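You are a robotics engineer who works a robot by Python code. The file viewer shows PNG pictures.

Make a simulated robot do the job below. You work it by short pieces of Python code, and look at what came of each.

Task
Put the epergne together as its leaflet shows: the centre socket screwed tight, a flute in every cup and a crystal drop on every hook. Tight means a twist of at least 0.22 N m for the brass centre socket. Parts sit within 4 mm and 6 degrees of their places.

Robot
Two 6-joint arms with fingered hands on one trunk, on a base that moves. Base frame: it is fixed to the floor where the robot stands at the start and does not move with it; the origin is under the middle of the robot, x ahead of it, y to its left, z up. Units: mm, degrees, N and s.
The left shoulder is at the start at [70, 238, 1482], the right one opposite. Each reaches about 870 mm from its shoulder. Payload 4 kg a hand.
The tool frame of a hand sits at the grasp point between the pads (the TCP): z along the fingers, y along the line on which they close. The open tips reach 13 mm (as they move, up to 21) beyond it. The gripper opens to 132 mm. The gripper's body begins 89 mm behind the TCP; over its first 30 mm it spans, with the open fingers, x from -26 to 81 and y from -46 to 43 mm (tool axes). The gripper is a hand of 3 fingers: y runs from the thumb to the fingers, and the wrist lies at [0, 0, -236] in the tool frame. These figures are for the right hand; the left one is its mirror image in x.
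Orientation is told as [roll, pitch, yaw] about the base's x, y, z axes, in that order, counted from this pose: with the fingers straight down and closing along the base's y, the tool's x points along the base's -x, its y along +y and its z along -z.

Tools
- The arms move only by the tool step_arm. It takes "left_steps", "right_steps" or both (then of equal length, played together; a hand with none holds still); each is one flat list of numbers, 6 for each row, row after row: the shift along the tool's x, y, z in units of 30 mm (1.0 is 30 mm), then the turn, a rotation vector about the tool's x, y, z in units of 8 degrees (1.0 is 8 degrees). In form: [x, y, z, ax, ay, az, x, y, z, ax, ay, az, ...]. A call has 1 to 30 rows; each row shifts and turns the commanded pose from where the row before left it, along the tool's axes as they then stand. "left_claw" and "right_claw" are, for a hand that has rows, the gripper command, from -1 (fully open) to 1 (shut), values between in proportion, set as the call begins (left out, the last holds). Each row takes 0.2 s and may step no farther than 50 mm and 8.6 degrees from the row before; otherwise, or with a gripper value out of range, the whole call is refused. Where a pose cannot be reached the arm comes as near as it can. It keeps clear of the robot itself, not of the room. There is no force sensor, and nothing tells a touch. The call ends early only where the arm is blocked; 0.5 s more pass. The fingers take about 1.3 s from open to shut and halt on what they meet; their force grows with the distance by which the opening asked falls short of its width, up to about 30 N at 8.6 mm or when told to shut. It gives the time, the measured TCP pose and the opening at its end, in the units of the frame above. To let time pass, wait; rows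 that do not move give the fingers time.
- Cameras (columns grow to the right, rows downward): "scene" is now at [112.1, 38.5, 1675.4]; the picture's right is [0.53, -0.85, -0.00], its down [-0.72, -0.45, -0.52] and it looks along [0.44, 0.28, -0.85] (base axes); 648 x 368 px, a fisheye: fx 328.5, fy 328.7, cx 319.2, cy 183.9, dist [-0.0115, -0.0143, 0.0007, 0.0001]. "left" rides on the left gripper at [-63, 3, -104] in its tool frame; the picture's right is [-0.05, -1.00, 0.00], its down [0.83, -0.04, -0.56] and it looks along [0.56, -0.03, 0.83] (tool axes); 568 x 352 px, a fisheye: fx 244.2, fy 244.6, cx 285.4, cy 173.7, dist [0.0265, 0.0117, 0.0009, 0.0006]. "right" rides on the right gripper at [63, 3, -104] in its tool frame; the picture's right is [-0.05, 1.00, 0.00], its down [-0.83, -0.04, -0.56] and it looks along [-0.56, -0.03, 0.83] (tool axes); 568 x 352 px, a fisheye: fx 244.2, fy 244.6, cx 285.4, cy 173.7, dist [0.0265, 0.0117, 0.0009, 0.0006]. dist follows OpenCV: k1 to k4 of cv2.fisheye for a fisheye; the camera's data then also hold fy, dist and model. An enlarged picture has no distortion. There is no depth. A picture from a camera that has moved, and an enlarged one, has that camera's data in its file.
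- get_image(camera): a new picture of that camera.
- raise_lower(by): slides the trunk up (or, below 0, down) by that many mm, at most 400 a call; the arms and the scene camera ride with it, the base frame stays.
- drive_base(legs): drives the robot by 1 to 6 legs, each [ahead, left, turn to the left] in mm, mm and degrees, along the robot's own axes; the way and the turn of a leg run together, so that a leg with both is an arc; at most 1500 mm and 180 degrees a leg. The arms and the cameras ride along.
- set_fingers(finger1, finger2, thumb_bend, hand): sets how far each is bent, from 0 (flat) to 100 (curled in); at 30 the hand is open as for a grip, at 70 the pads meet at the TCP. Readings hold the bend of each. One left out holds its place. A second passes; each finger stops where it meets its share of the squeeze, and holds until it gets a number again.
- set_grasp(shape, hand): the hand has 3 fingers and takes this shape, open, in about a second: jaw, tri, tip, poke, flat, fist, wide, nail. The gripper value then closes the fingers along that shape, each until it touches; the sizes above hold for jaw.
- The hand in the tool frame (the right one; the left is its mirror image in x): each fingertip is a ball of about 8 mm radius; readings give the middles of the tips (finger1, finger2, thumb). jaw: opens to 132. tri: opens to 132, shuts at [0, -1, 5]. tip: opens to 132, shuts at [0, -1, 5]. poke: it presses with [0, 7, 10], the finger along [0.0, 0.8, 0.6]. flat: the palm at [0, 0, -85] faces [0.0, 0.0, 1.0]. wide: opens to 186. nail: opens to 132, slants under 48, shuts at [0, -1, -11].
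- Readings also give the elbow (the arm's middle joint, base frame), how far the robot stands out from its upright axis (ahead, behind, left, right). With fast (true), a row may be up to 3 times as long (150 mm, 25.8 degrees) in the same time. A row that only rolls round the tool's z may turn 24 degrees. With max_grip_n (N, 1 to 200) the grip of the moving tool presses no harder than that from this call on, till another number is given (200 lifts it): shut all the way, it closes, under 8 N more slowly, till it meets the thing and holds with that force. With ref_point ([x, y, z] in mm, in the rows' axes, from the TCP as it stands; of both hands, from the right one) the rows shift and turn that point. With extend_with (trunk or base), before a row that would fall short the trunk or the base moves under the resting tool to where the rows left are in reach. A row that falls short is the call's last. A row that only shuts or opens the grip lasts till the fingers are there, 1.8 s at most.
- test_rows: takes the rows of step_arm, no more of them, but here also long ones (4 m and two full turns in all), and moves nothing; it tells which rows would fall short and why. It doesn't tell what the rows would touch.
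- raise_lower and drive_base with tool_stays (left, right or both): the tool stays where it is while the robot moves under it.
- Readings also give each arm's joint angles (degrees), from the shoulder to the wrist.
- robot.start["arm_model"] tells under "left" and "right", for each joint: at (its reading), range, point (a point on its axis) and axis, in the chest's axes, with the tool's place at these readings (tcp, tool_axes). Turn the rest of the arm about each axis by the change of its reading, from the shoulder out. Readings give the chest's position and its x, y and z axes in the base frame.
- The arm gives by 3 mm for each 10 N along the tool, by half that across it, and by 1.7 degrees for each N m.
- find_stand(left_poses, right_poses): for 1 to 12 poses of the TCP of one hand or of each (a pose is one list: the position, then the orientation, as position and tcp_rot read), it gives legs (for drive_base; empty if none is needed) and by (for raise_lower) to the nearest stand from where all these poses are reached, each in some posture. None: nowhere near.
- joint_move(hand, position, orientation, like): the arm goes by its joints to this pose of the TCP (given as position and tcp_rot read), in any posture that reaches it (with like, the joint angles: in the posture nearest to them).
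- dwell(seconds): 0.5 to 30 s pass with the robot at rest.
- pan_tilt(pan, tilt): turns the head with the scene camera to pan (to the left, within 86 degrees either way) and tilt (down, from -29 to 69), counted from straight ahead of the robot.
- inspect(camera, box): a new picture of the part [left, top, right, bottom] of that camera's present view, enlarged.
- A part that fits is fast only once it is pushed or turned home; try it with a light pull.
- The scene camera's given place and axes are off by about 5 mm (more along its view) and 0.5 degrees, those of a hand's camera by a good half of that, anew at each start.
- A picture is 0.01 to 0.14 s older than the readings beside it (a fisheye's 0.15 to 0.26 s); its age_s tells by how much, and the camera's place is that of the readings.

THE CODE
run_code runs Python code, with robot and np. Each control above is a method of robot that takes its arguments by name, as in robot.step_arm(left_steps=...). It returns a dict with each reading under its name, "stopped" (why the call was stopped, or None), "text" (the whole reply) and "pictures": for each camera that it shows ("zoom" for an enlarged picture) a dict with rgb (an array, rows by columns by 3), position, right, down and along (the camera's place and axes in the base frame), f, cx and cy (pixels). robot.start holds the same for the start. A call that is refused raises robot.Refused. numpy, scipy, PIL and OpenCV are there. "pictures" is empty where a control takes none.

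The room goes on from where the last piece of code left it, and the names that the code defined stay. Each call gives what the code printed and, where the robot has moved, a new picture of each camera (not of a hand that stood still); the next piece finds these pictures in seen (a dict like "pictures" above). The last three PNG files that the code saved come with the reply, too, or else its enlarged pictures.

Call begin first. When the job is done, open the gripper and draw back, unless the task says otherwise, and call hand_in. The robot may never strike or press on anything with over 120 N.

Request:
begin()

```text
The code runs in /workdir/runs/start0.
clock: 0.0
left_position: [319.7, 368.0, 1045.8]
left_tcp_rot: [-0.1, -0.1, 0.1]
left_width: 131.8
left_shape: jaw
left_bend: [30.0, 30.0, 30.0]
left_fingertips: [[-12.2, 74.2, 4.7], [12.2, 74.4, 5.6], [0.3, -75.0, 3.8]]
left_joint angles: [-21.5, 53.9, 0.0, 125.7, 48.7, -91.1, 118.2]
left_elbow: [29.1, 496.3, 1294.2]
right_position: [433.1, -236.9, 1032.5]
right_tcp_rot: [0.0, 0.1, 0.0]
right_width: 131.9
right_shape: jaw
right_bend: [30.0, 30.0, 30.0]
right_fingertips: [[12.2, 74.4, 5.1], [-12.3, 74.0, 4.9], [0.0, -75.2, 3.4]]
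right_joint angles: [5.6, 0.0, 0.0, 108.7, 0.0, -114.3, -90.0]
right_elbow: [131.7, -237.9, 1165.0]
trunk travel left (down, up): [-927.0, 13.0]
robot x, y, heading: [2.2, -0.9, 0.1]
stands out: [471.0, 235.0, 578.0, 322.0]
chest position: [2.8, 1.4, 1481.4]
chest axes: [[1.0, 0.0, -0.0015], [0.0, 1.0, -0.0008], [0.0015, 0.0008, 1.0]]
head pan, tilt: [31.9, 58.5]
at 0 s; pictures: scene, right, left
```

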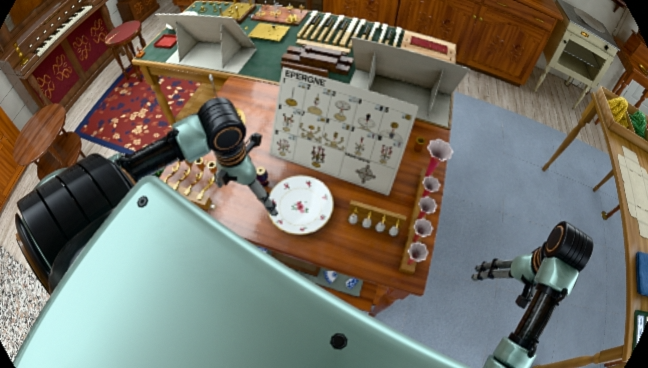

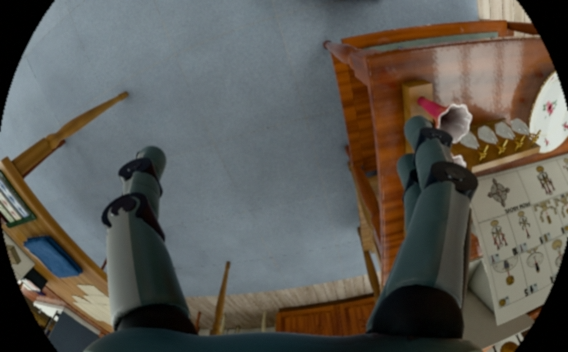

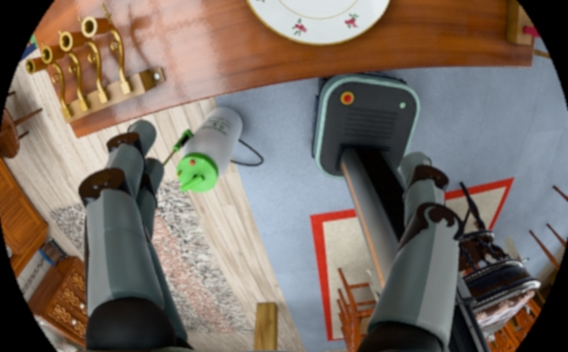

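```python
print(robot.start.keys())
print(robot.start['arm_model'])
from PIL import Image
def save(p,name):
    Image.fromarray(p['rgb'] if isinstance(p,dict) else p).save(name)
r=robot.inspect(camera='scene',box=[265,60,425,200]); save(r['pictures']['zoom'],'a.png')
print({k:v for k,v in r['pictures']['zoom'].items() if k!='rgb'}, r['pictures']['zoom']['rgb'].shape)
r=robot.inspect(camera='scene',box=[150,130,340,250]); save(r['pictures']['zoom'],'b.png')
r=robot.inspect(camera='scene',box=[320,130,480,280]); save(r['pictures']['zoom'],'c.png')
```

```text
dict_keys(['stopped', 'text', 'clock', 'left_position', 'left_tcp_rot', 'left_width', 'left_shape', 'left_bend', 'left_fingertips', 'left_joint angles', 'left_elbow', 'right_position', 'right_tcp_rot', 'right_width', 'right_shape', 'right_bend', 'right_fingertips', 'right_joint angles', 'right_elbow', 'trunk travel left (down, up)', 'robot x, y, heading', 'stands out', 'chest position', 'chest axes', 'head pan, tilt', 'pictures', 'arm_model'])
{'left': {'at': [-21.54, 53.94, 0.0, 125.74, 48.75, -91.1, 118.24], 'range': [[-66.0, 170.0], [-23.0, 147.0], [0.0, 0.0], [2.0, 144.0], [-164.0, 164.0], [-115.0, 115.0], [-172.0, 172.0]], 'point': [[67.8, 166.7, 0.7], [67.8, 236.5, 0.7], [47.1, 314.2, -51.9], [26.6, 495.7, -185.6], [126.6, 467.7, -203.0], [315.6, 366.4, -198.1], [315.9, 366.4, -253.1]], 'axis': [[0.0, -1.0, -0.0008], [0.9307, 0.0003, -0.3657], [0.0, 0.0, 0.0], [-0.2956, -0.5881, -0.7528], [-0.8812, 0.4722, -0.0228], [-0.4723, -0.8815, -0.0019], [-0.004, 0.0, 1.0]], 'slides': [False, False, False, False, False, False, False], 'tcp': [316.6, 366.4, -434.5], 'tool_axes': [[-1.0, -0.001, -0.004], [-0.001, 1.0, -0.0001], [0.004, 0.0, -1.0]]}, 'right': {'at': [5.65, 0.0, 0.0, 108.73, 0.0, -114.35, -90.0], 'range': [[-66.0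, 170.0], [-23.0, 147.0], [0.0, 0.0], [2.0, 144.0], [-164.0, 164.0], [-115.0, 115.0], [-172.0, 172.0]], 'point': [[67.8, -169.1, 0.4], [67.8, -238.9, 0.3], [77.4, -238.8, -95.3], [129.6, -238.6, -315.6], [233.9, -238.7, -301.0], [429.1, -238.7, -212.2], [429.2, -238.7, -267.2]], 'axis': [[0.0, -1.0, -0.0008], [-0.995, 0.0001, -0.0999], [0.0, 0.0, 0.0], [0.0, -1.0, -0.0007], [0.9102, -0.0003, 0.4142], [0.0, -1.0, -0.0008], [0.0021, 0.0008, -1.0]], 'slides': [False, False, False, False, False, False, False], 'tcp': [429.6, -238.5, -448.5], 'tool_axes': [[-1.0, 0.0, -0.0021], [0.0, 1.0, 0.0008], [0.0021, 0.0008, -1.0]]}}
{'position': array([ 112.1,   38.5, 1675.4]), 'right': array([ 5.288e-01, -8.487e-01, -1.000e-04]), 'down': array([-0.7243, -0.4512, -0.5214]), 'along': array([ 0.4425,  0.2758, -0.8533]), 'f': 1226.1, 'cx': 215.1, 'cy': 545.7, 'age_s': 0.187} (648, 648, 3)
at 0 s; pictures: a.png, b.png, c.png
```

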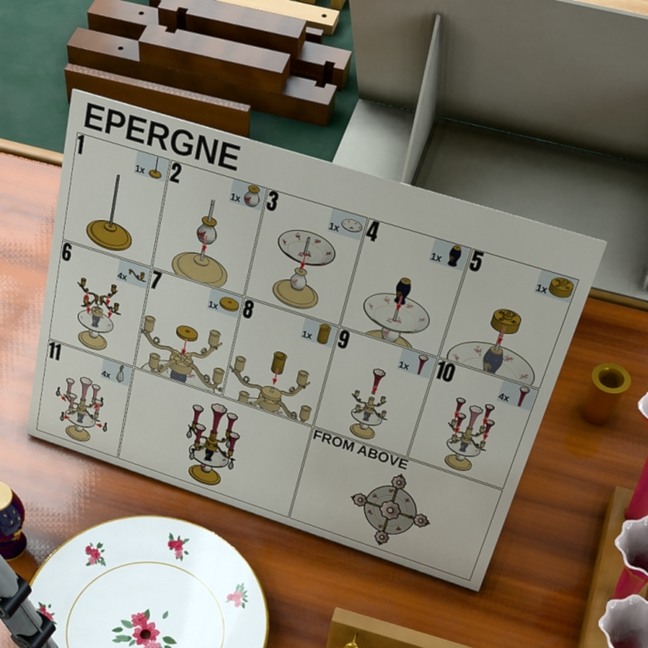

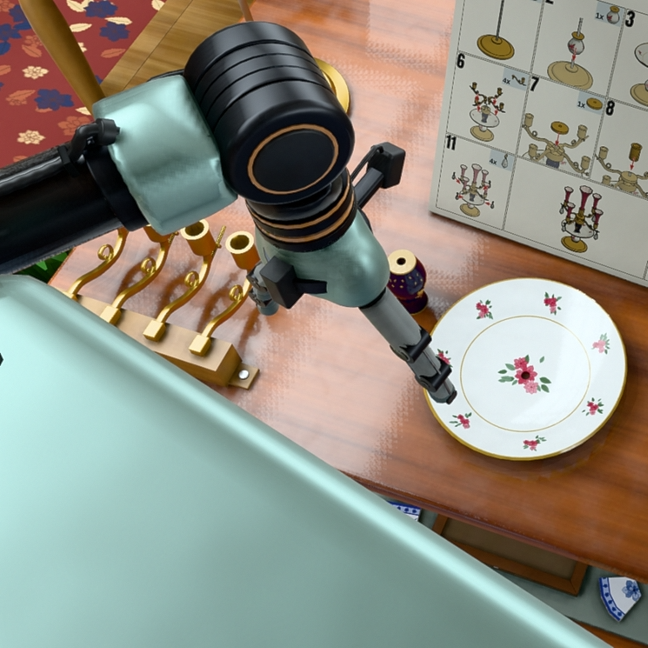

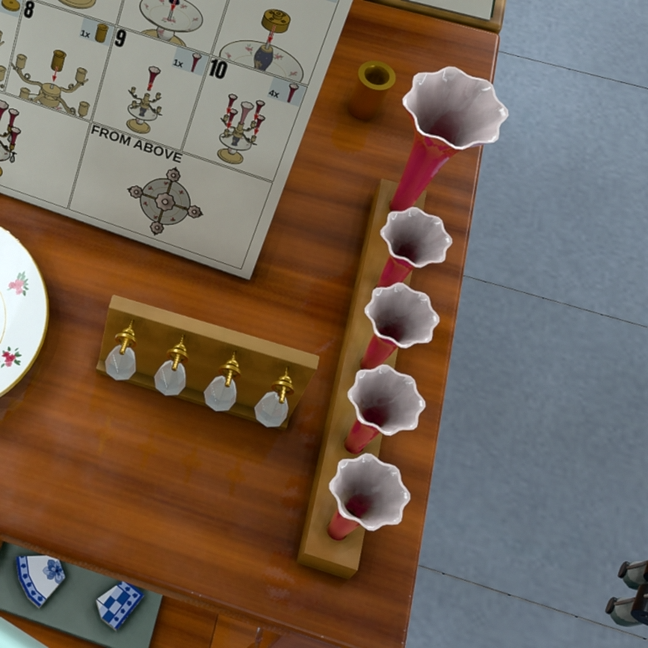

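```python
r=robot.inspect(camera='scene',box=[275,80,335,140]); save(r['pictures']['zoom'],'a.png')
r=robot.inspect(camera='scene',box=[325,90,385,150]); save(r['pictures']['zoom'],'b.png')
r=robot.inspect(camera='scene',box=[360,100,420,160]); save(r['pictures']['zoom'],'c.png')
```

```text
at 0 s; pictures: a.png, b.png, c.png
```

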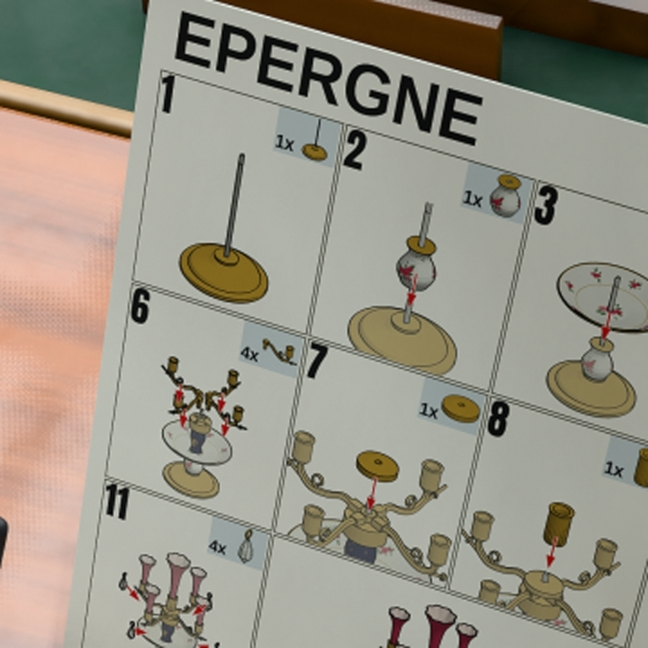

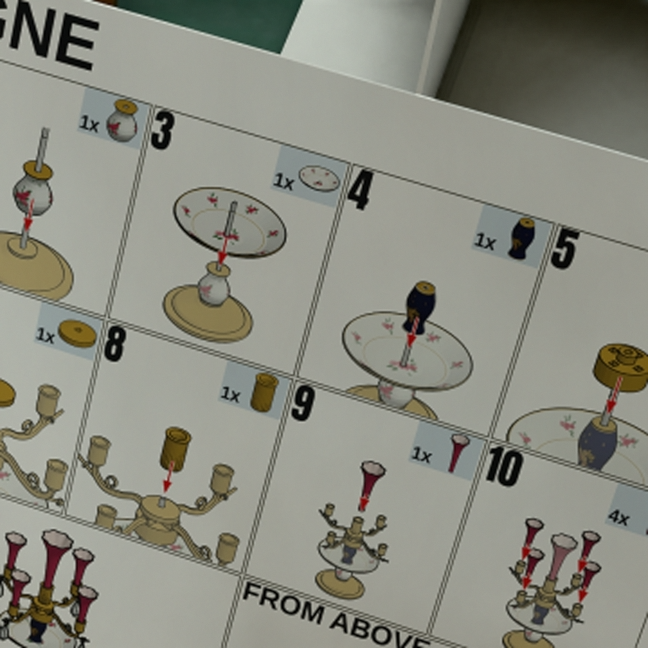

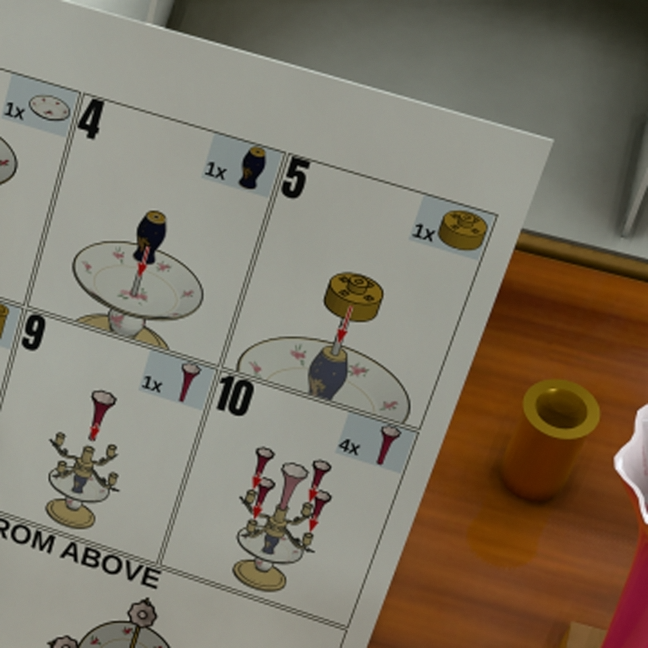

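```python
r=robot.inspect(camera='scene',box=[268,110,328,170]); save(r['pictures']['zoom'],'a.png')
r=robot.inspect(camera='scene',box=[295,118,355,178]); save(r['pictures']['zoom'],'b.png')
r=robot.inspect(camera='scene',box=[340,130,405,195]); save(r['pictures']['zoom'],'c.png')
```

```text
at 0 s; pictures: a.png, b.png, c.png
```

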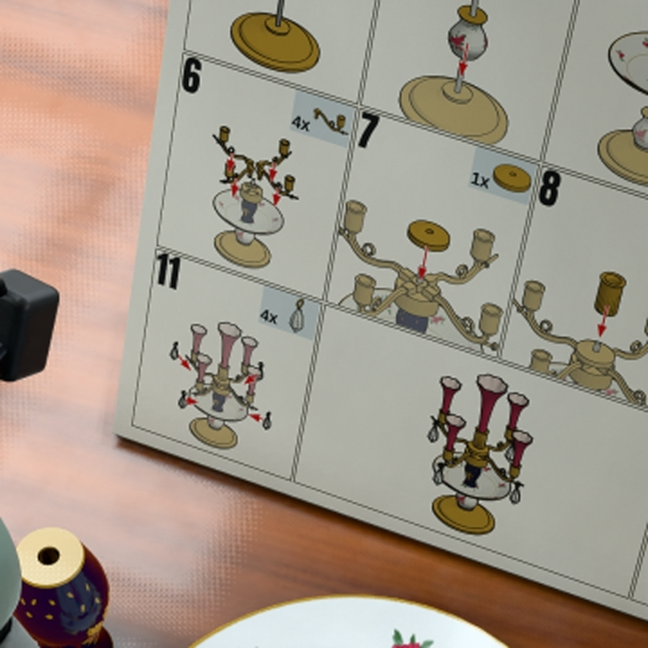

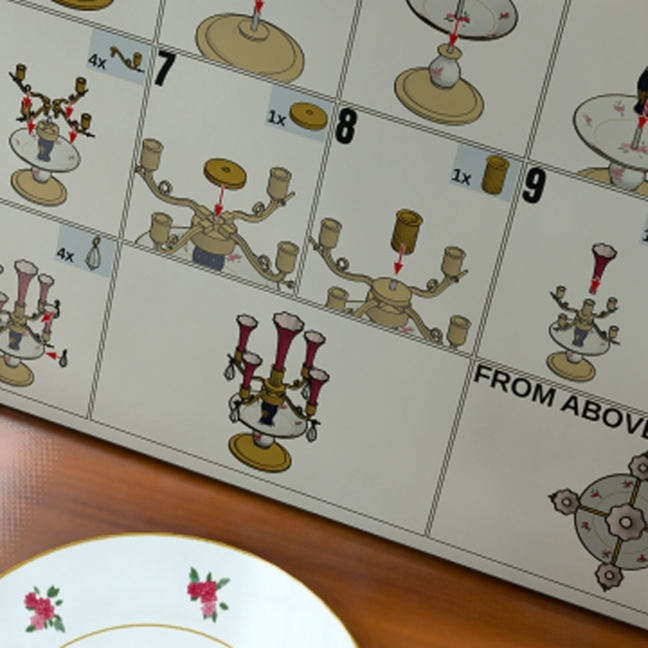

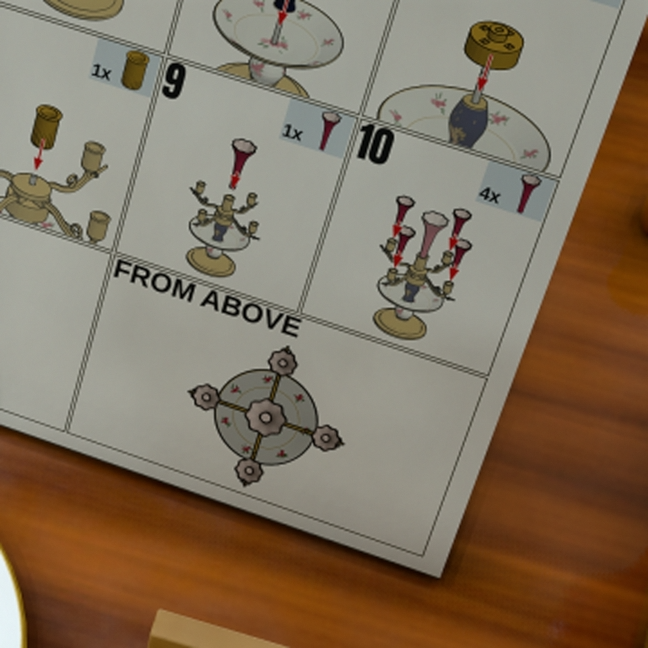

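```python
import cv2, time
from scipy.spatial.transform import Rotation as Rot
np.set_printoptions(precision=2,suppress=True,linewidth=160)
R0=np.diag([-1.,1,-1])
def rpy2R(rpy): return Rot.from_euler('xyz',rpy,degrees=True).as_matrix()@R0
def R2rpy(R): return Rot.from_matrix(R@R0.T).as_euler('xyz',degrees=True)
S=dict(robot.start)
def upd(r):
    for k,v in r.items():
        if k not in('pictures',): S[k]=v
    if r.get('stopped'): print('STOPPED:',r['stopped'])
    return r
def pose(h): return np.array(S[h+'_position'],float), rpy2R(S[h+'_tcp_rot'])
def mkrows(p0,Ra,p1,Rb,mm=30,deg=6,n=None):
    rv=Rot.from_matrix(Ra.T@Rb).as_rotvec()
    if n is None: n=max(1,int(np.ceil(np.linalg.norm(p1-p0)/mm)),int(np.ceil(np.degrees(np.linalg.norm(rv))/deg)))
    rows=[];Rc=Ra
    for i in range(n):
        d=Rc.T@((p1-p0)/n)
        rows.append(list(d/30)+list(np.degrees(rv/n)/8))
        Rc=Rc@Rot.from_rotvec(rv/n).as_matrix()
    return rows
def flat(rows): return [float(x) for r in rows for x in r]
r=robot.test_rows(left_steps=flat(mkrows(*pose('left'),np.array([250,560,1200.]),rpy2R([0,0,0]))))
print(r['text'])
print({k:v for k,v in robot.start['pictures']['scene'].items() if k!='rgb'})
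print({k:v for k,v in robot.start['pictures']['left'].items() if k!='rgb'})
```

```text
left hand would fall short: row 2, 3, 4, 5, 6, 7, 8, 9 (row 2: the arm can't take that pose from this posture; short by 25.0 mm and 0.0 degrees; no clear posture reaches the last pose from here; it does with the base -71.0 mm ahead and 71.0 to the left and the trunk moved by -300.0; with extend_with the robot looks for a place from which the rows are in reach)
left fingertips at the last pose, as now bent (base frame): [[261.0, 633.0, 1195.0], [237.0, 633.0, 1195.0], [249.0, 484.0, 1196.0]]
{'position': array([ 112.1,   38.5, 1675.4]), 'right': array([ 0.53, -0.85, -0.  ]), 'down': array([-0.72, -0.45, -0.52]), 'along': array([ 0.44,  0.28, -0.85]), 'f': 328.5, 'cx': 319.2, 'cy': 183.9, 'fy': 328.7, 'dist': array([-0.01, -0.01,  0.  ,  0.  ]), 'model': 'fisheye', 'age_s': 0.187}
{'position': array([ 381.8,  372.8, 1149.1]), 'right': array([ 0.05, -1.  ,  0.  ]), 'down': array([-0.83, -0.04,  0.55]), 'along': array([-0.55, -0.03, -0.83]), 'f': 244.2, 'cx': 285.4, 'cy': 173.7, 'fy': 244.6, 'dist': array([0.03, 0.01, 0.  , 0.  ]), 'model': 'fisheye', 'age_s': 0.181}
at 0 s; pictures: scene
```

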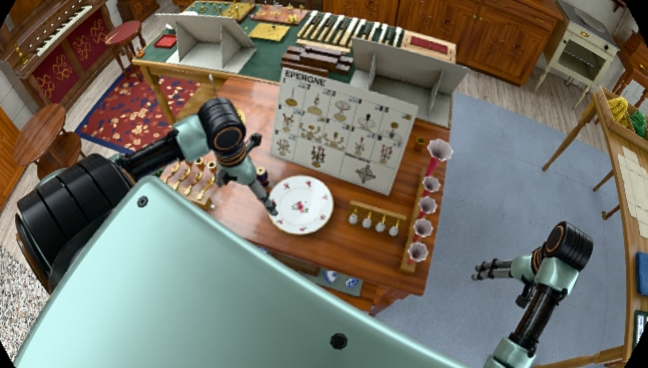

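```python
from scipy.optimize import least_squares
AM=robot.start['arm_model']
def fk_chest(h,q):
    m=AM[h]; R=np.eye(3); t=np.zeros(3); pts=[]
    for i in range(7):
        ax=np.array(m['axis'][i]); pt=np.array(m['point'][i])
        pts.append(R@pt+t)
        if np.linalg.norm(ax)<.5: continue
        Ri=Rot.from_rotvec(ax/np.linalg.norm(ax)*np.radians(q[i]-m['at'][i])).as_matrix()
        ti=pt-Ri@pt
        t=R@ti+t; R=R@Ri
    return R@np.array(m['tcp'])+t, R@np.array(m['tool_axes']).T, pts
def chest(): return np.array(S['chest position']), np.array(S['chest axes']).T
def fk(h,q,ch=None):
    c,C=ch or chest(); p,R,pts=fk_chest(h,q); return C@p+c, C@R, [C@x+c for x in pts]
IDX=[0,1,3,4,5,6]
def ik(h,p,R,q0=None,ch=None):
    q0=np.array(S[h+'_joint angles'] if q0 is None else q0,float)
    rg=np.array(AM[h]['range'])[IDX]
    def f(x):
        q=np.zeros(7);q[IDX]=x; pp,RR,_=fk(h,q,ch)
        return np.r_[pp-p,np.degrees(Rot.from_matrix(RR@R.T).as_rotvec())*4]
    s=least_squares(f,np.clip(q0[IDX],rg[:,0]+.01,rg[:,1]-.01),bounds=(rg[:,0],rg[:,1]),max_nfev=60)
    q=np.zeros(7);q[IDX]=s.x
    return q,np.linalg.norm(s.fun)
for h in('left','right'): print(fk(h,S[h+'_joint angles'])[:2])
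def ray(P,u,v):
    if P.get('model')=='fisheye':
        K=np.array([[P['f'],0,P['cx']],[0,P['fy'],P['cy']],[0,0,1]])
        x,y=(u-P['cx'])/P['f'],(v-P['cy'])/P['fy']; td=np.hypot(x,y); th=td;k=P['dist']
        for _ in range(20): th=td/(1+k[0]*th**2+k[1]*th**4+k[2]*th**6+k[3]*th**8)
        d=np.array([x/max(td,1e-9)*np.sin(th),y/max(td,1e-9)*np.sin(th),np.cos(th)])
    else: d=np.array([(u-P['cx'])/P['f'],(v-P['cy'])/P['f'],1.])
    d=P['right']*d[0]+P['down']*d[1]+P['along']*d[2]
    return np.array(P['position'],float),d/np.linalg.norm(d)
def proj(P,X):
    X=np.asarray(X,float); d=X-P['position']; x,y,z=d@P['right'],d@P['down'],d@P['along']
    if P.get('model')=='fisheye':
        r=np.hypot(x,y); th=np.arctan2(r,z);k=P['dist']; td=th*(1+k[0]*th**2+k[1]*th**4+k[2]*th**6+k[3]*th**8)
        return np.stack([P['cx']+P['f']*td*x/r,P['cy']+P['fy']*td*y/r],-1)
    return np.stack([P['cx']+P['f']*x/z,P['cy']+P['f']*y/z],-1)
def atz(P,u,v,z):
    o,d=ray(P,u,v); return o+d*(z-o[2])/d[2]
def tri(*obs):
    A=np.zeros((3,3));b=np.zeros(3);rs=[]
    for P,u,v in obs:
        o,d=ray(P,u,v); M=np.eye(3)-np.outer(d,d);A+=M;b+=M@o;rs.append((o,M))
    X=np.linalg.solve(A,b); return X,[round(float(np.linalg.norm(M@(X-o))),1) for o,M in rs]
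P0=robot.start['pictures']
print(tri((P0['scene'],417,251),(P0['right'],456,121)))
print(tri((P0['scene'],423,292),(P0['right'],366,54)))
for p in [[250,560,1045],[150,560,1045],[100,600,1000],[200,650,1045]]:
    print(p,ik('left',np.array(p),rpy2R([0,0,0])))
```

```text
(array([ 319.08,  367.62, 1046.08]), array([[-1., -0.,  0.],
       [-0.,  1., -0.],
       [-0., -0., -1.]]))
(array([ 431.47, -237.46, 1031.97]), array([[-1.,  0.,  0.],
       [-0.,  1., -0.],
       [-0., -0., -1.]]))
(array([470.36, -30.53, 898.49]), [5.6, 5.6])
(array([ 416.29, -114.65,  784.73]), [10.0, 10.0])
[250, 560, 1045] (array([-42.78,  90.01,   0.  ,  94.99,  86.93, -57.38,  95.86]), np.float64(61.24380150395378))
[150, 560, 1045] (array([-54.38,  90.02,   0.  ,  94.56,  87.19, -53.54,  95.28]), np.float64(111.86149802810081))
[100, 600, 1000] (array([-66.  ,  84.3 ,   0.  ,  76.11, 117.63, -39.16,  54.28]), np.float64(91.7707101994584))
[200, 650, 1045] (array([-51.06,  90.02,   0.  ,  67.93, 116.6 , -55.39,  56.1 ]), np.float64(70.37837073082642))
at 0 s; pictures: none, as the robot has not moved
```

```python
P=P0['scene']
for n,(u,v) in dict(cornerFR=(423,292),edgeF=(300,262),edgeF2=(240,236),backR=(451,130),plate=(301,205),leafBL=(272,155),leafBR=(389,195),socket=(420,146),backL=(215,80)).items(): print(n,atz(P,u,v,785))
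P=P0['left']
for n,(u,v) in dict(corner=(78,137),edge=(300,78),edge2=(530,66)).items(): print(n,atz(P,u,v,785))
for p in [[250,300,1045],[200,300,1000],[200,240,1000],[300,240,1045],[450,300,1100],[500,400,1100],[500,400,1200]]:
    print(p,ik('left',np.array(p),rpy2R([0,0,0])))
```

```text
cornerFR [ 425.71 -110.56  785.  ]
edgeF [325.83 235.68 785.  ]
edgeF2 [295.2  430.26 785.  ]
backR [1043.58   27.23  785.  ]
plate [480.09 333.58 785.  ]
leafBL [586.63 522.89 785.  ]
leafBR [655.65 117.24 785.  ]
socket [897.79 105.23 785.  ]
backL [781.83 985.74 785.  ]
corner [208.1  789.13 785.  ]
edge [310.39 346.74 785.  ]
edge2 [ 414.77 -101.38  785.  ]
[250, 300, 1045] (array([-31.27,  38.45,   0.  , 139.54,  32.66, -99.94, 118.71]), np.float64(9.923588534521301e-14))
[200, 300, 1000] (array([-44.03,  35.67,   0.  , 137.89,  24.8 , -88.13, 115.65]), np.float64(3.6849904747421677e-13))
[200, 240, 1000] (array([-40.86,   1.18,   0.  , 139.26,   0.9 , -98.39,  90.9 ]), np.float64(2.643129374203295e-13))
[300, 240, 1045] (array([ -18.2 ,    1.12,    0.  ,  134.1 ,    1.22, -115.  ,   90.88]), np.float64(4.356548110023596))
[450, 300, 1100] (array([   8.75,   21.06,    0.  ,  112.94,   26.42, -115.  ,  100.33]), np.float64(24.983972547666006))
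[500, 400, 1100] (array([  21.44,   29.01,    0.  ,   92.93,   29.61, -114.  ,   91.55]), np.float64(2.4776946996353955e-13))
[500, 400, 1200] (array([  22.34,   42.42,    0.  ,  103.86,   49.73, -115.  ,  102.08]), np.float64(33.266435205330865))
at 0 s; pictures: none, as the robot has not moved
```

```python
def step(h,rows,claw=None,**kw):
    r=None
    for i in range(0,len(rows),30):
        a={h+'_steps':flat(rows[i:i+30])}
        if claw is not None: a[h+'_claw']=claw
        r=upd(robot.step_arm(**a,**kw))
        if r.get('stopped'): break
    return r
def show(h):
    print(h,'p',np.array(S[h+'_position']),'rpy',np.array(S[h+'_tcp_rot']),'w',S[h+'_width'],'q',np.array(S[h+'_joint angles']),'t',S['clock'])
def move(h,p=None,R=None,mm=30,deg=6,claw=None,test=True,quiet=False,**kw):
    p0,Ra=pose(h)
    p=p0 if p is None else np.array(p,float); R=Ra if R is None else (rpy2R(R) if np.ndim(R)==1 else R)
    rows=mkrows(p0,Ra,p,R,mm,deg)
    if test and len(rows)<=30:
        t=robot.test_rows(**{h+'_steps':flat(rows)})['text']
        if 'fall short' in t: print('NOT MOVED:',t); raise RuntimeError('unreachable')
    r=step(h,rows,claw,**kw)
    if not quiet: show(h)
    return r
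r=move('left',[225,290,1025],[0,0,0])
print(r['text'])
r=upd(robot.pan_tilt(pan=45,tilt=52))
```

```text
left p [ 223.5  288.4 1024.4] rpy [-0.1 -0.1  0. ] w 131.8 q [-37.2  31.2   0.  140.1  24.6 -97.6 113.7] t 1.5
clock: 1.5
left_position: [223.5, 288.4, 1024.4]
left_tcp_rot: [-0.1, -0.1, 0.0]
left_width: 131.8
left_shape: jaw
left_bend: [30.0, 30.0, 30.0]
left_fingertips: [[-12.2, 74.2, 4.7], [12.2, 74.4, 5.6], [0.3, -75.0, 3.8]]
left_joint angles: [-37.2, 31.2, 0.0, 140.1, 24.6, -97.6, 113.7]
left_elbow: [-73.7, 404.0, 1244.4]
right_position: [432.2, -237.3, 1032.2]
right_tcp_rot: [0.0, 0.1, 0.0]
right_width: 131.9
right_shape: jaw
right_bend: [30.0, 30.0, 30.0]
right_fingertips: [[12.2, 74.4, 5.1], [-12.3, 74.0, 4.9], [0.0, -75.2, 3.4]]
right_joint angles: [5.8, -0.1, 0.0, 108.5, -0.2, -114.4, -90.1]
right_elbow: [131.5, -237.9, 1167.8]
left joints allow a turn about the tool's z of: [280.0, -60.0]
trunk travel left (down, up): [-927.0, 13.0]
robot x, y, heading: [2.2, -0.9, 0.1]
stands out: [471.0, 235.0, 477.0, 323.0]
chest position: [0.9, -0.6, 1481.3]
chest axes: [[1.0, -0.0001, -0.0003], [0.0001, 1.0, 0.0003], [0.0003, -0.0003, 1.0]]
head pan, tilt: [31.9, 58.5]
at 3 s; pictures: scene, left
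```

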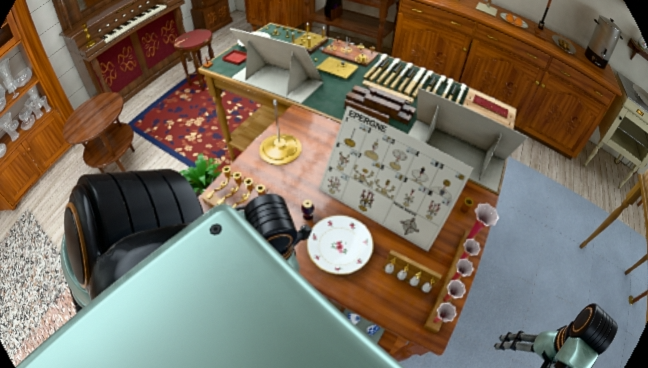

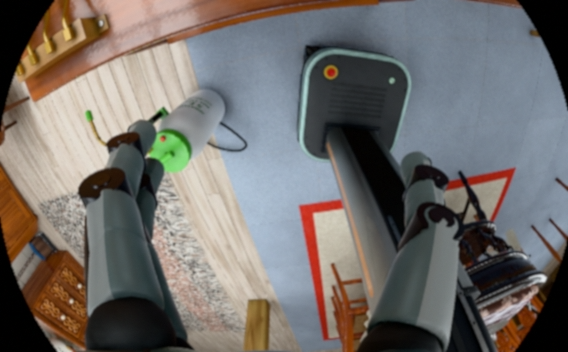

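```python
def zoom(cam,box,name=None):
    r=robot.inspect(camera=cam,box=[int(round(b)) for b in box]); P=r['pictures']['zoom']
    if name: save(P,name)
    return P
Za=zoom('scene',[190,80,350,240],'a.png')
Zb=zoom('scene',[250,170,380,300],'b.png')
Zc=zoom('scene',[400,140,530,270],'c.png')
P1=dict(seen)
P=seen['left']
print('sprayer',atz(P,200,108,0),atz(P,170,150,400))
for uv in [(305,50),(410,70),(400,160),(300,150)]: print('base',atz(P,*uv,200))
```

```text
sprayer [-94.29 694.14   0.  ] [-115.24  686.39  400.  ]
base [212.74 215.8  200.  ]
base [ 190.9  -211.02  200.  ]
base [-224.4  -277.38  200.  ]
base [-204.03  202.23  200.  ]
at 3 s; pictures: a.png, b.png, c.png
```

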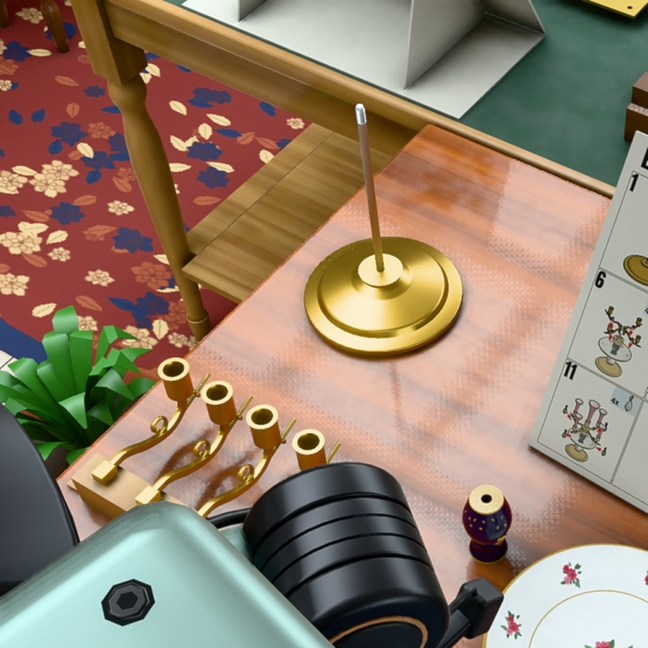

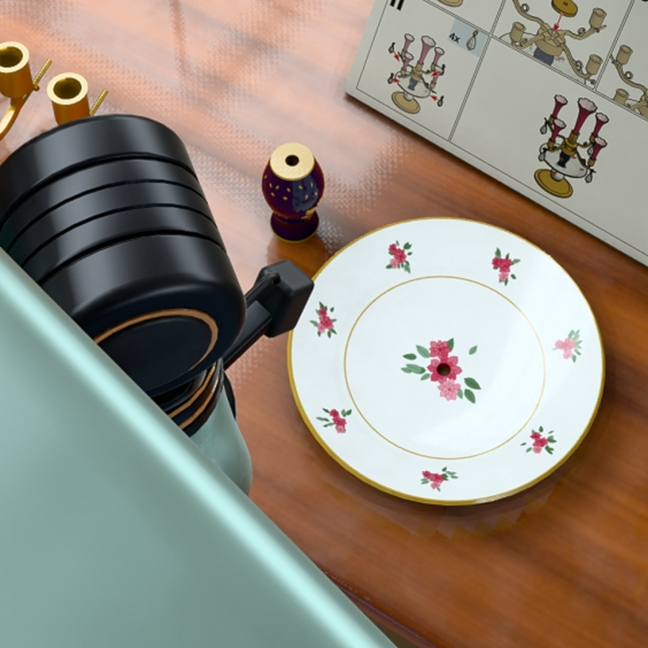

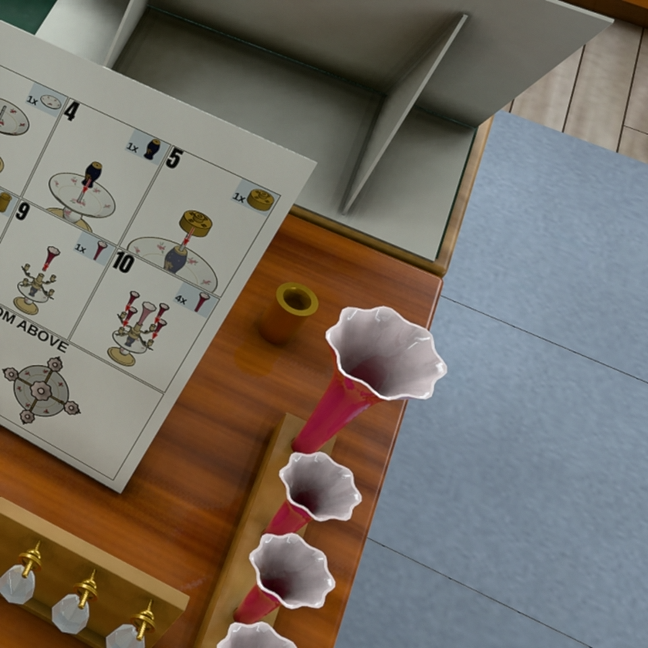

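```python
Za=zoom('scene',[200,0,400,140],'a.png')
Zb=zoom('scene',[340,30,540,200],'b.png')
Zc=zoom('scene',[320,260,440,368],'c.png')
```

```text
at 3 s; pictures: a.png, b.png, c.png
```

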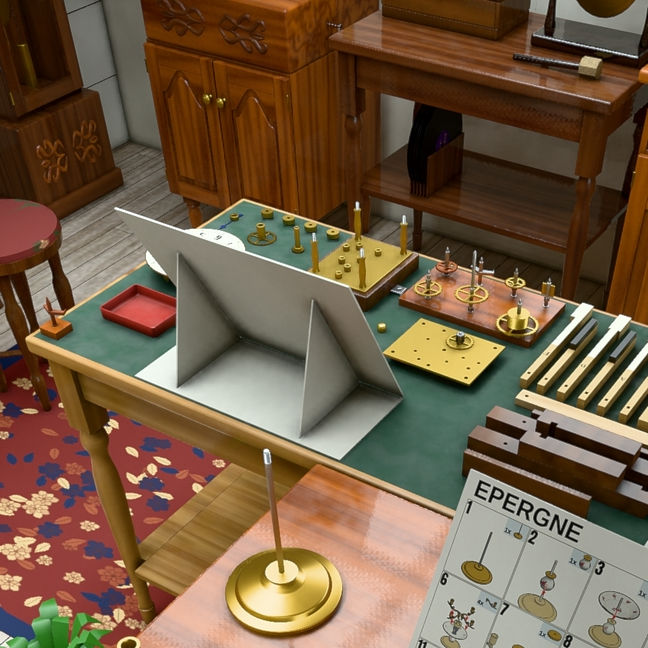

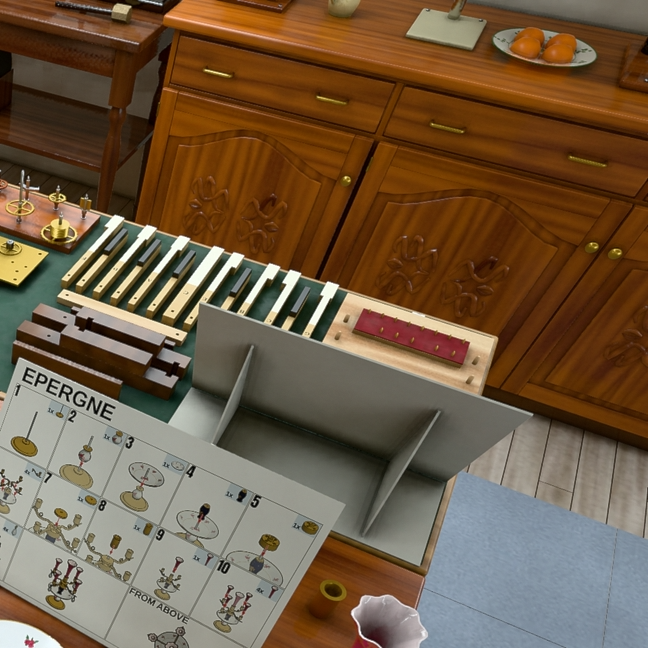

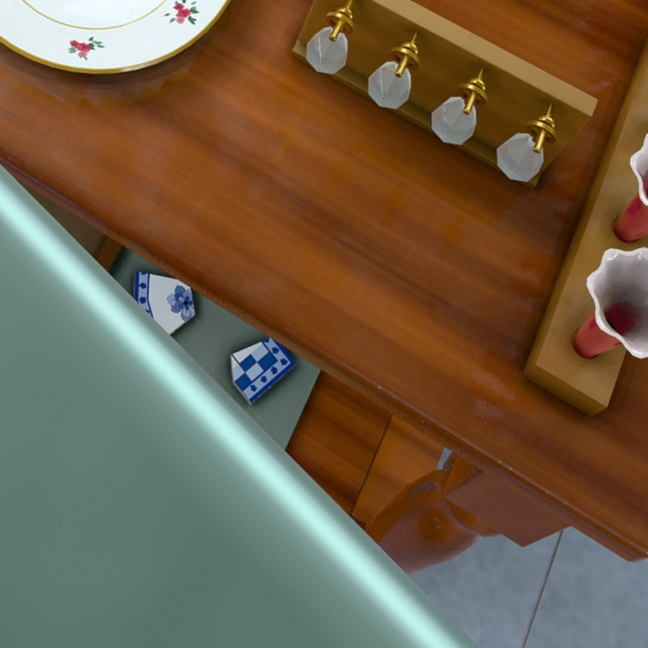

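```python
upd(robot.pan_tilt(pan=-30,tilt=50))
Pa=robot.get_image(camera='scene')['pictures']['scene']; save(Pa,'a.png')
upd(robot.pan_tilt(pan=-80,tilt=45))
Pb=robot.get_image(camera='scene')['pictures']['scene']; save(Pb,'b.png')
upd(robot.pan_tilt(pan=84,tilt=40))
Pc=robot.get_image(camera='scene')['pictures']['scene']; save(Pc,'c.png')
```

```text
at 9 s; pictures: scene, a.png, b.png, c.png
```

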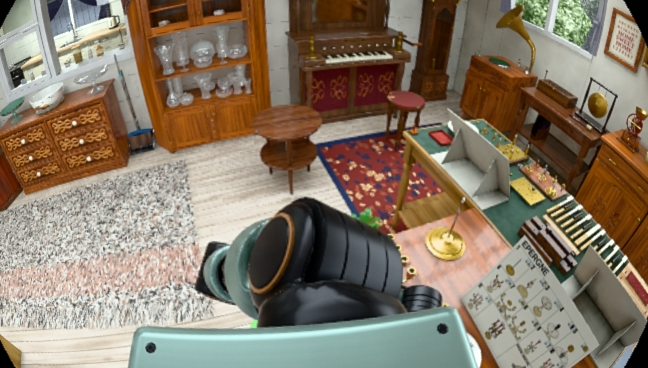

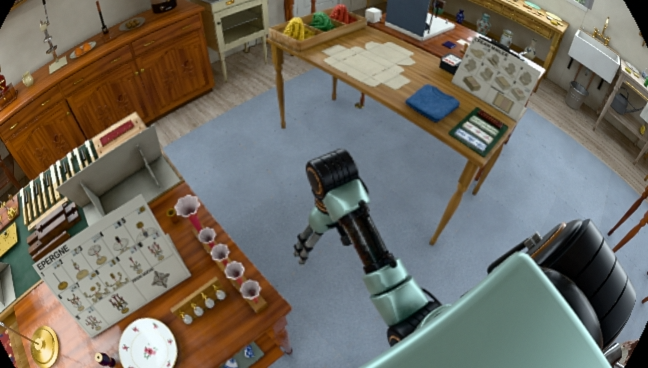

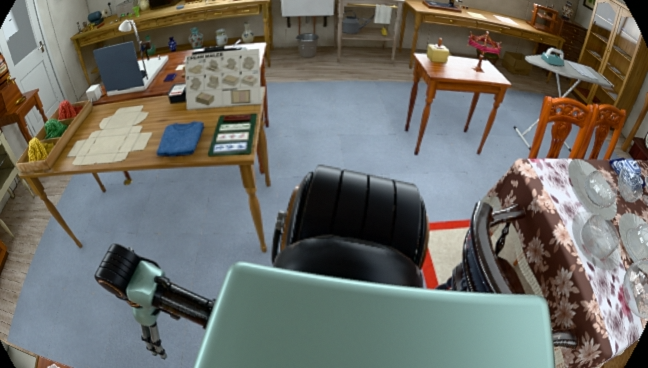

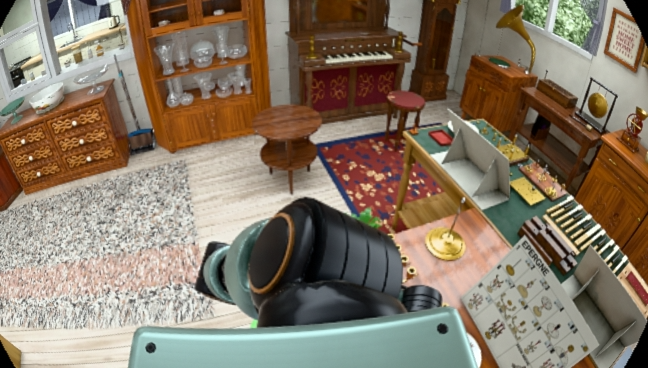

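```python
for uv in [(432,245),(283,127)]: print('yellow leg',atz(Pa,*uv,0))
for uv in [(484,166),(268,38)]: print('yellow top',atz(Pa,*uv,760))
for uv in [(263,251),(80,246)]: print('yellow leg',atz(Pb,*uv,0))
for uv in [(485,205),(440,285),(520,160)]: print('chair',atz(Pb,*uv,800))
print('table corner',atz(Pa,291,308,785),atz(Pa,183,181,785))
print('plant',atz(Pc,367,218,400),atz(P1['scene'],203,172,400))
print('round table',atz(Pc,291,193,0))
print('green table leg',atz(P1['scene'],232,160,0), atz(P1['scene'],199,69,785))
P=P1['scene']
print('rod base',atz(P,281,148,810),'left corner back',atz(P,294,106,785),'left corner front',atz(P,199,196,785))
```

```text
yellow leg [  582.57 -1096.63     0.  ]
yellow leg [1998.38 -787.39   -0.  ]
yellow top [  528.95 -1084.13   760.  ]
yellow top [2063.58 -761.98  760.  ]
yellow leg [  597.07 -1110.42     0.  ]
yellow leg [1994.73 -795.98    0.  ]
chair [-447.25 -958.45  800.  ]
chair [-231.29 -585.2   800.  ]
chair [ -715.06 -1292.33   800.  ]
table corner [ 416.8  -117.78  785.  ] [1046.77   30.75  785.  ]
plant [ 452.88 1305.14  400.  ] [ 429.94 1257.68  400.  ]
round table [  39.51 2009.4    -0.  ]
green table leg [ 746.34 1570.64    0.  ] [ 697.28 1573.03  785.  ]
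rod base [605.5  756.39 810.  ] left corner back [826.74 932.5  785.  ] left corner front [261.64 812.13 785.  ]
at 9 s; pictures: none, as the robot has not moved
```

```python
P=P1['left']
for uv in [(461,172),(488,178),(515,168),(301,206)]: print('floor',atz(P,*uv,0))
for uv in [(470,260),(500,290)]: print('chair',atz(P,*uv,800),atz(P,*uv,950))
print('tall flute',tri((P0['scene'],440,150),(Pa,187,207),(Pc,648,400))[0] if 0 else tri((P0['scene'],440,150),(Pa,187,207)))
print('leaf TR',tri((P0['scene'],418,107),(Pa,141,193)))
print('leaf TL',tri((P0['scene'],283,67),(Pa,33,265),(Pc,523,233)))
move('right',[225,-290,1025],[0,0,0])
print(S['stands out'])
upd(robot.pan_tilt(pan=0,tilt=55))
```

```text
floor [-390.29 -901.79    0.  ]
floor [ -425.45 -1201.28     0.  ]
floor [ -323.67 -1463.68     0.  ]
floor [-695.18  143.1     0.  ]
chair [-206.09 -276.92  800.  ] [ 20.37 -15.81 950.  ]
chair [-484.1  -675.78  800.  ] [-130.27 -231.93  950.  ]
tall flute (array([787.03,  34.43, 933.13]), [1.3, 1.3])
leaf TR (array([ 836.88,  147.07, 1011.23]), [1.4, 1.4])
leaf TL (array([814.3 , 629.79, 960.92]), [5.4, 3.0, 2.6])
right p [ 222.9 -287.9 1024.7] rpy [-0.1  0.   0. ] w 131.9 q [-37.4  31.7   0.  140.4  24.9 -97.7 -65.8] t 11.2
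[311.0, 235.0, 477.0, 480.0]
at 13 s; pictures: scene, right
```

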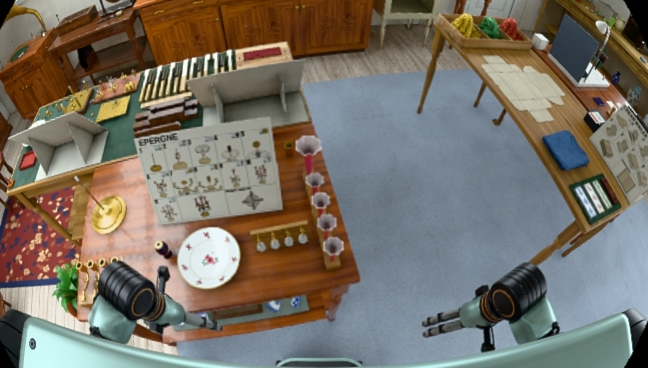

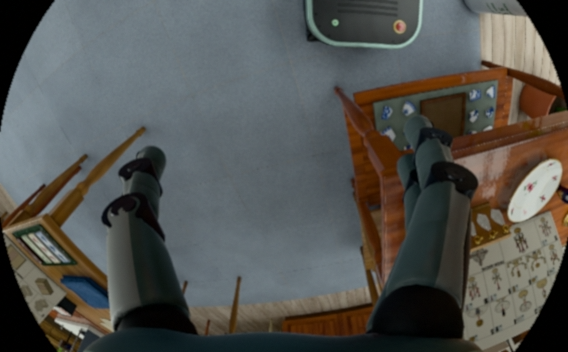

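```python
def base(): return np.array(S['robot x, y, heading'],float)
def legs_to(*wps):
    b=base(); L=[]
    for w in wps:
        w=np.array(w,float); a=np.radians(b[2]); d=w[:2]-b[:2]
        loc=np.array([np.cos(a)*d[0]+np.sin(a)*d[1],-np.sin(a)*d[0]+np.cos(a)*d[1]])
        dt=(w[2]-b[2]+180)%360-180
        if np.linalg.norm(loc)>1: L.append([float(loc[0]),float(loc[1]),0.])
        if abs(dt)>0.2: L.append([0.,0.,float(dt)])
        b=w
    return L
def drive(*wps,**kw):
    r=upd(robot.drive_base(legs=legs_to(*wps),**kw)); print('base',base(),'t',S['clock']); return r
TH=13.3; TU=np.array([np.cos(np.radians(TH)),np.sin(np.radians(TH)),0]); TV=np.array([-TU[1],TU[0],0]); TO=np.array([420,-114,0.])
def W(u,v,z=0): return TO+u*TU+v*TV+np.array([0,0,z])
def UV(p): d=np.array(p)-TO; return np.array([d@TU,d@TV,d[2]])
drive([60,-620,13.3])
drive([*W(500,-470)[:2],103.3])
upd(robot.pan_tilt(pan=0,tilt=55))
```

```text
base [  55.3 -615.    13.3] t 17.4
base [1009.3 -449.1  104.4] t 26.1
at 27 s; pictures: scene, right, left
```

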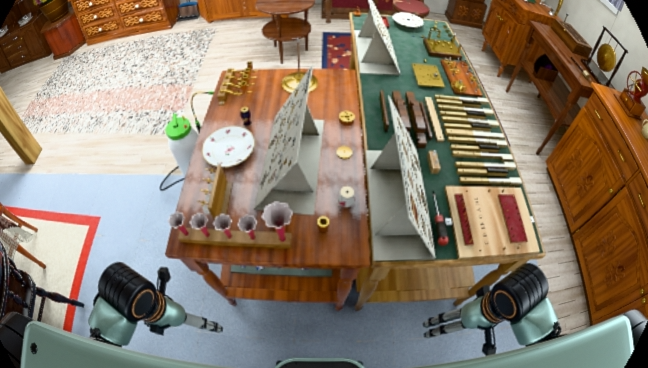

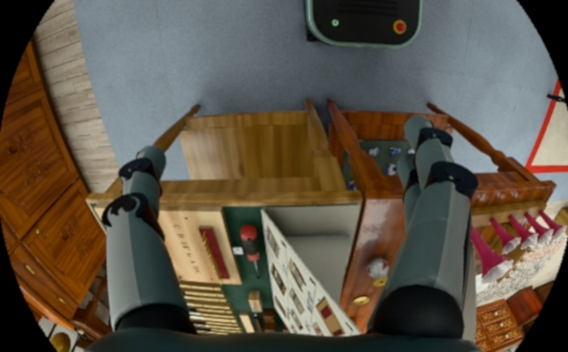

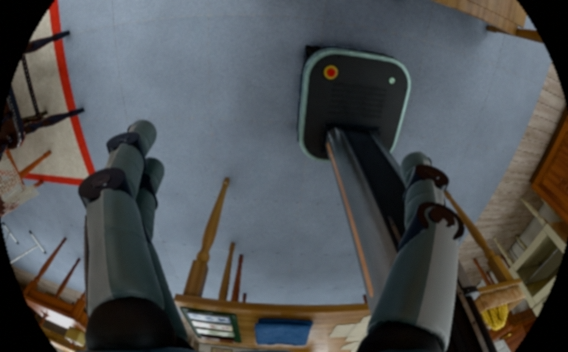

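```python
P2=dict(seen)
Za=zoom('scene',[305,175,365,235],'a.png')
Zb=zoom('scene',[315,105,375,165],'b.png')
Zc=zoom('scene',[160,150,300,270],'c.png')
P=P2['scene']
for n,uv in dict(cFR=(165,256),cBR=(372,265),cFL=(220,69),cBL=(356,69),knop=(346,203),cap=(344,153),hub=(347,119),socket=(323,226),leafbaseR=(316,192),leafbaseL=(323,121),leafFR=(255,208)).items(): print(n,atz(P,*uv,785),UV(atz(P,*uv,785)))
```

```text
cFR [ 423.76 -110.87  785.  ] [  4.38   2.18 785.  ]
cBR [1045.25   35.71  785.  ] [642.92   1.85 785.  ]
cFL [185.41 821.65 785.  ] [-13.05 964.52 785.  ]
cBL [830.05 957.67 785.  ] [645.59 948.6  785.  ]
knop [926.91 225.66 785.  ] [571.46 213.94 785.  ]
cap [877.88 429.53 785.  ] [570.63 423.62 785.  ]
hub [854.21 605.58 785.  ] [588.11 600.39 785.  ]
socket [875.41 127.01 785.  ] [498.64 129.78 785.  ]
leafbaseR [823.03 242.94 785.  ] [474.33 254.65 785.  ]
leafbaseL [765.66 570.36 785.  ] [493.82 586.49 785.  ]
leafFR [648.83 134.5  785.  ] [279.86 189.19 785.  ]
at 27 s; pictures: a.png, b.png, c.png
```

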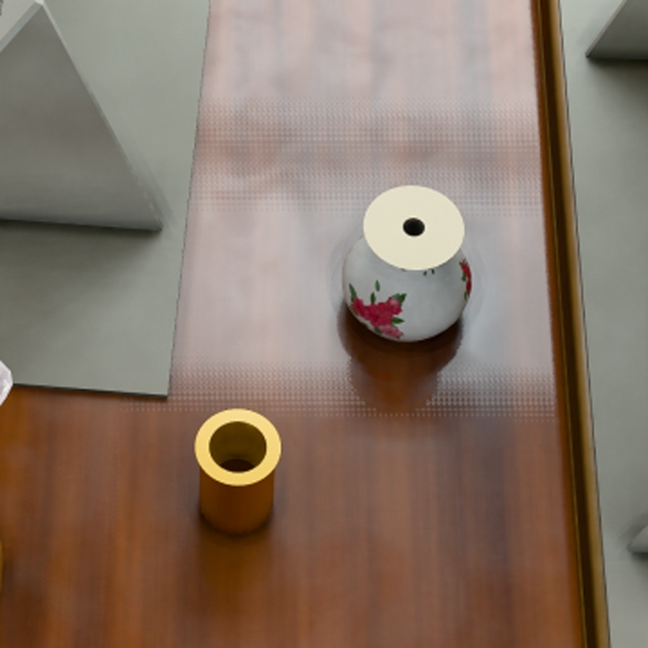

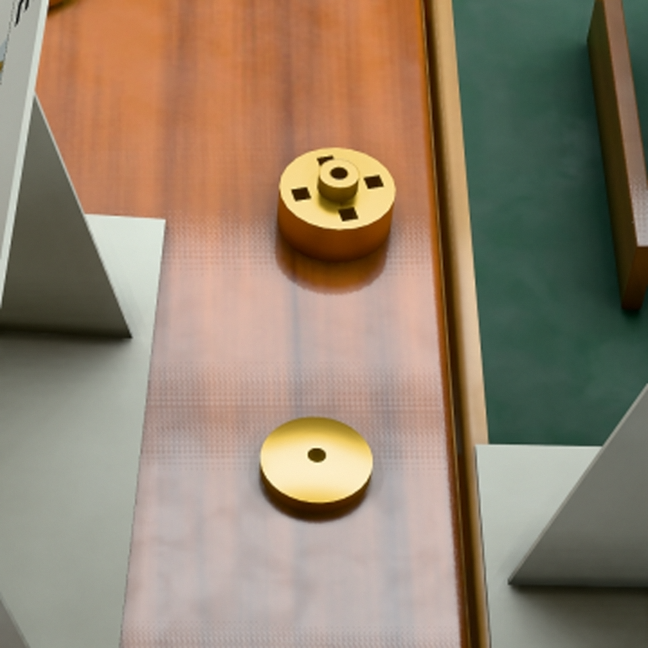

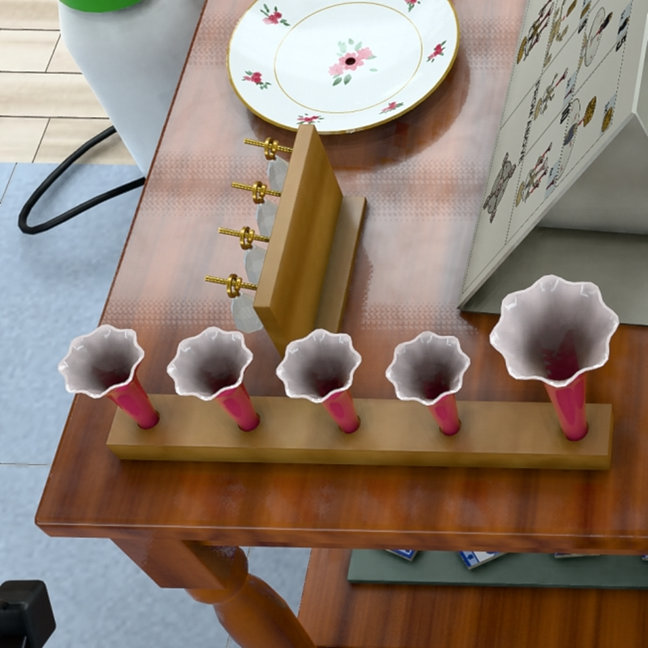

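```python
def grip(h,c,n=1,**kw):
    r=upd(robot.step_arm(**{h+'_steps':[0.]*6*n,h+'_claw':c},**kw)); print(h,'width',S[h+'_width'],'bend',S[h+'_bend'],'tips',S[h+'_fingertips']); return r
def zoom_at(cam,X,half,name=None,P=None):
    P=P or robot.get_image(camera=cam)['pictures'][cam]
    u,v=proj(P,X); H,Wd=P['rgb'].shape[:2]
    u=min(max(u,half),Wd-half); v=min(max(v,half),H-half)
    return zoom(cam,[u-half,v-half,u+half,v+half],name)
def rb(x,y,z):
    b=base();a=np.radians(b[2]); return np.array([b[0]+x*np.cos(a)-y*np.sin(a),b[1]+x*np.sin(a)+y*np.cos(a),z])
def toolR(h,az,alpha,camtop=True):
    # fingers point towards azimuth az (deg, base frame), alpha from straight down; closing line horizontal
    a,t=np.radians(az),np.radians(alpha); d=np.array([np.cos(a),np.sin(a),0])
    z=d*np.sin(t)+np.array([0,0,-np.cos(t)]); up=d*np.cos(t)+np.array([0,0,np.sin(t)])
    x=up*(1 if h=='right' else -1)*(1 if camtop else -1)
    return np.column_stack([x,np.cross(z,x),z])
hd=base()[2]
for h,s in(('left',1),('right',-1)):
    print(h,ik(h,rb(400,s*150,1200),toolR(h,hd-s*30,70)),ik(h,rb(400,s*150,1200),toolR(h,hd-s*30,70),[0,20,0,120,0,-40,90]))
print(R2rpy(toolR('left',0,0)),R2rpy(toolR('right',0,0)))
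```

```text
left (array([-37.1 ,  19.62,   0.  , 144.  ,  38.75, -36.82,  66.93]), np.float64(4.9206504862551155)) (array([-37.1 ,  19.62,   0.  , 144.  ,  38.75, -36.82,  66.93]), np.float64(4.920650486255398))
right (array([-36.86,  16.52,   0.  , 144.  ,  39.3 , -38.52,  63.93]), np.float64(5.7516595621518825)) (array([-36.86,  16.52,   0.  , 144.  ,  39.3 , -38.52,  63.93]), np.float64(5.7516595621521))
[0. 0. 0.] [  0.   0. 180.]
at 27 s; pictures: none, as the robot has not moved
```

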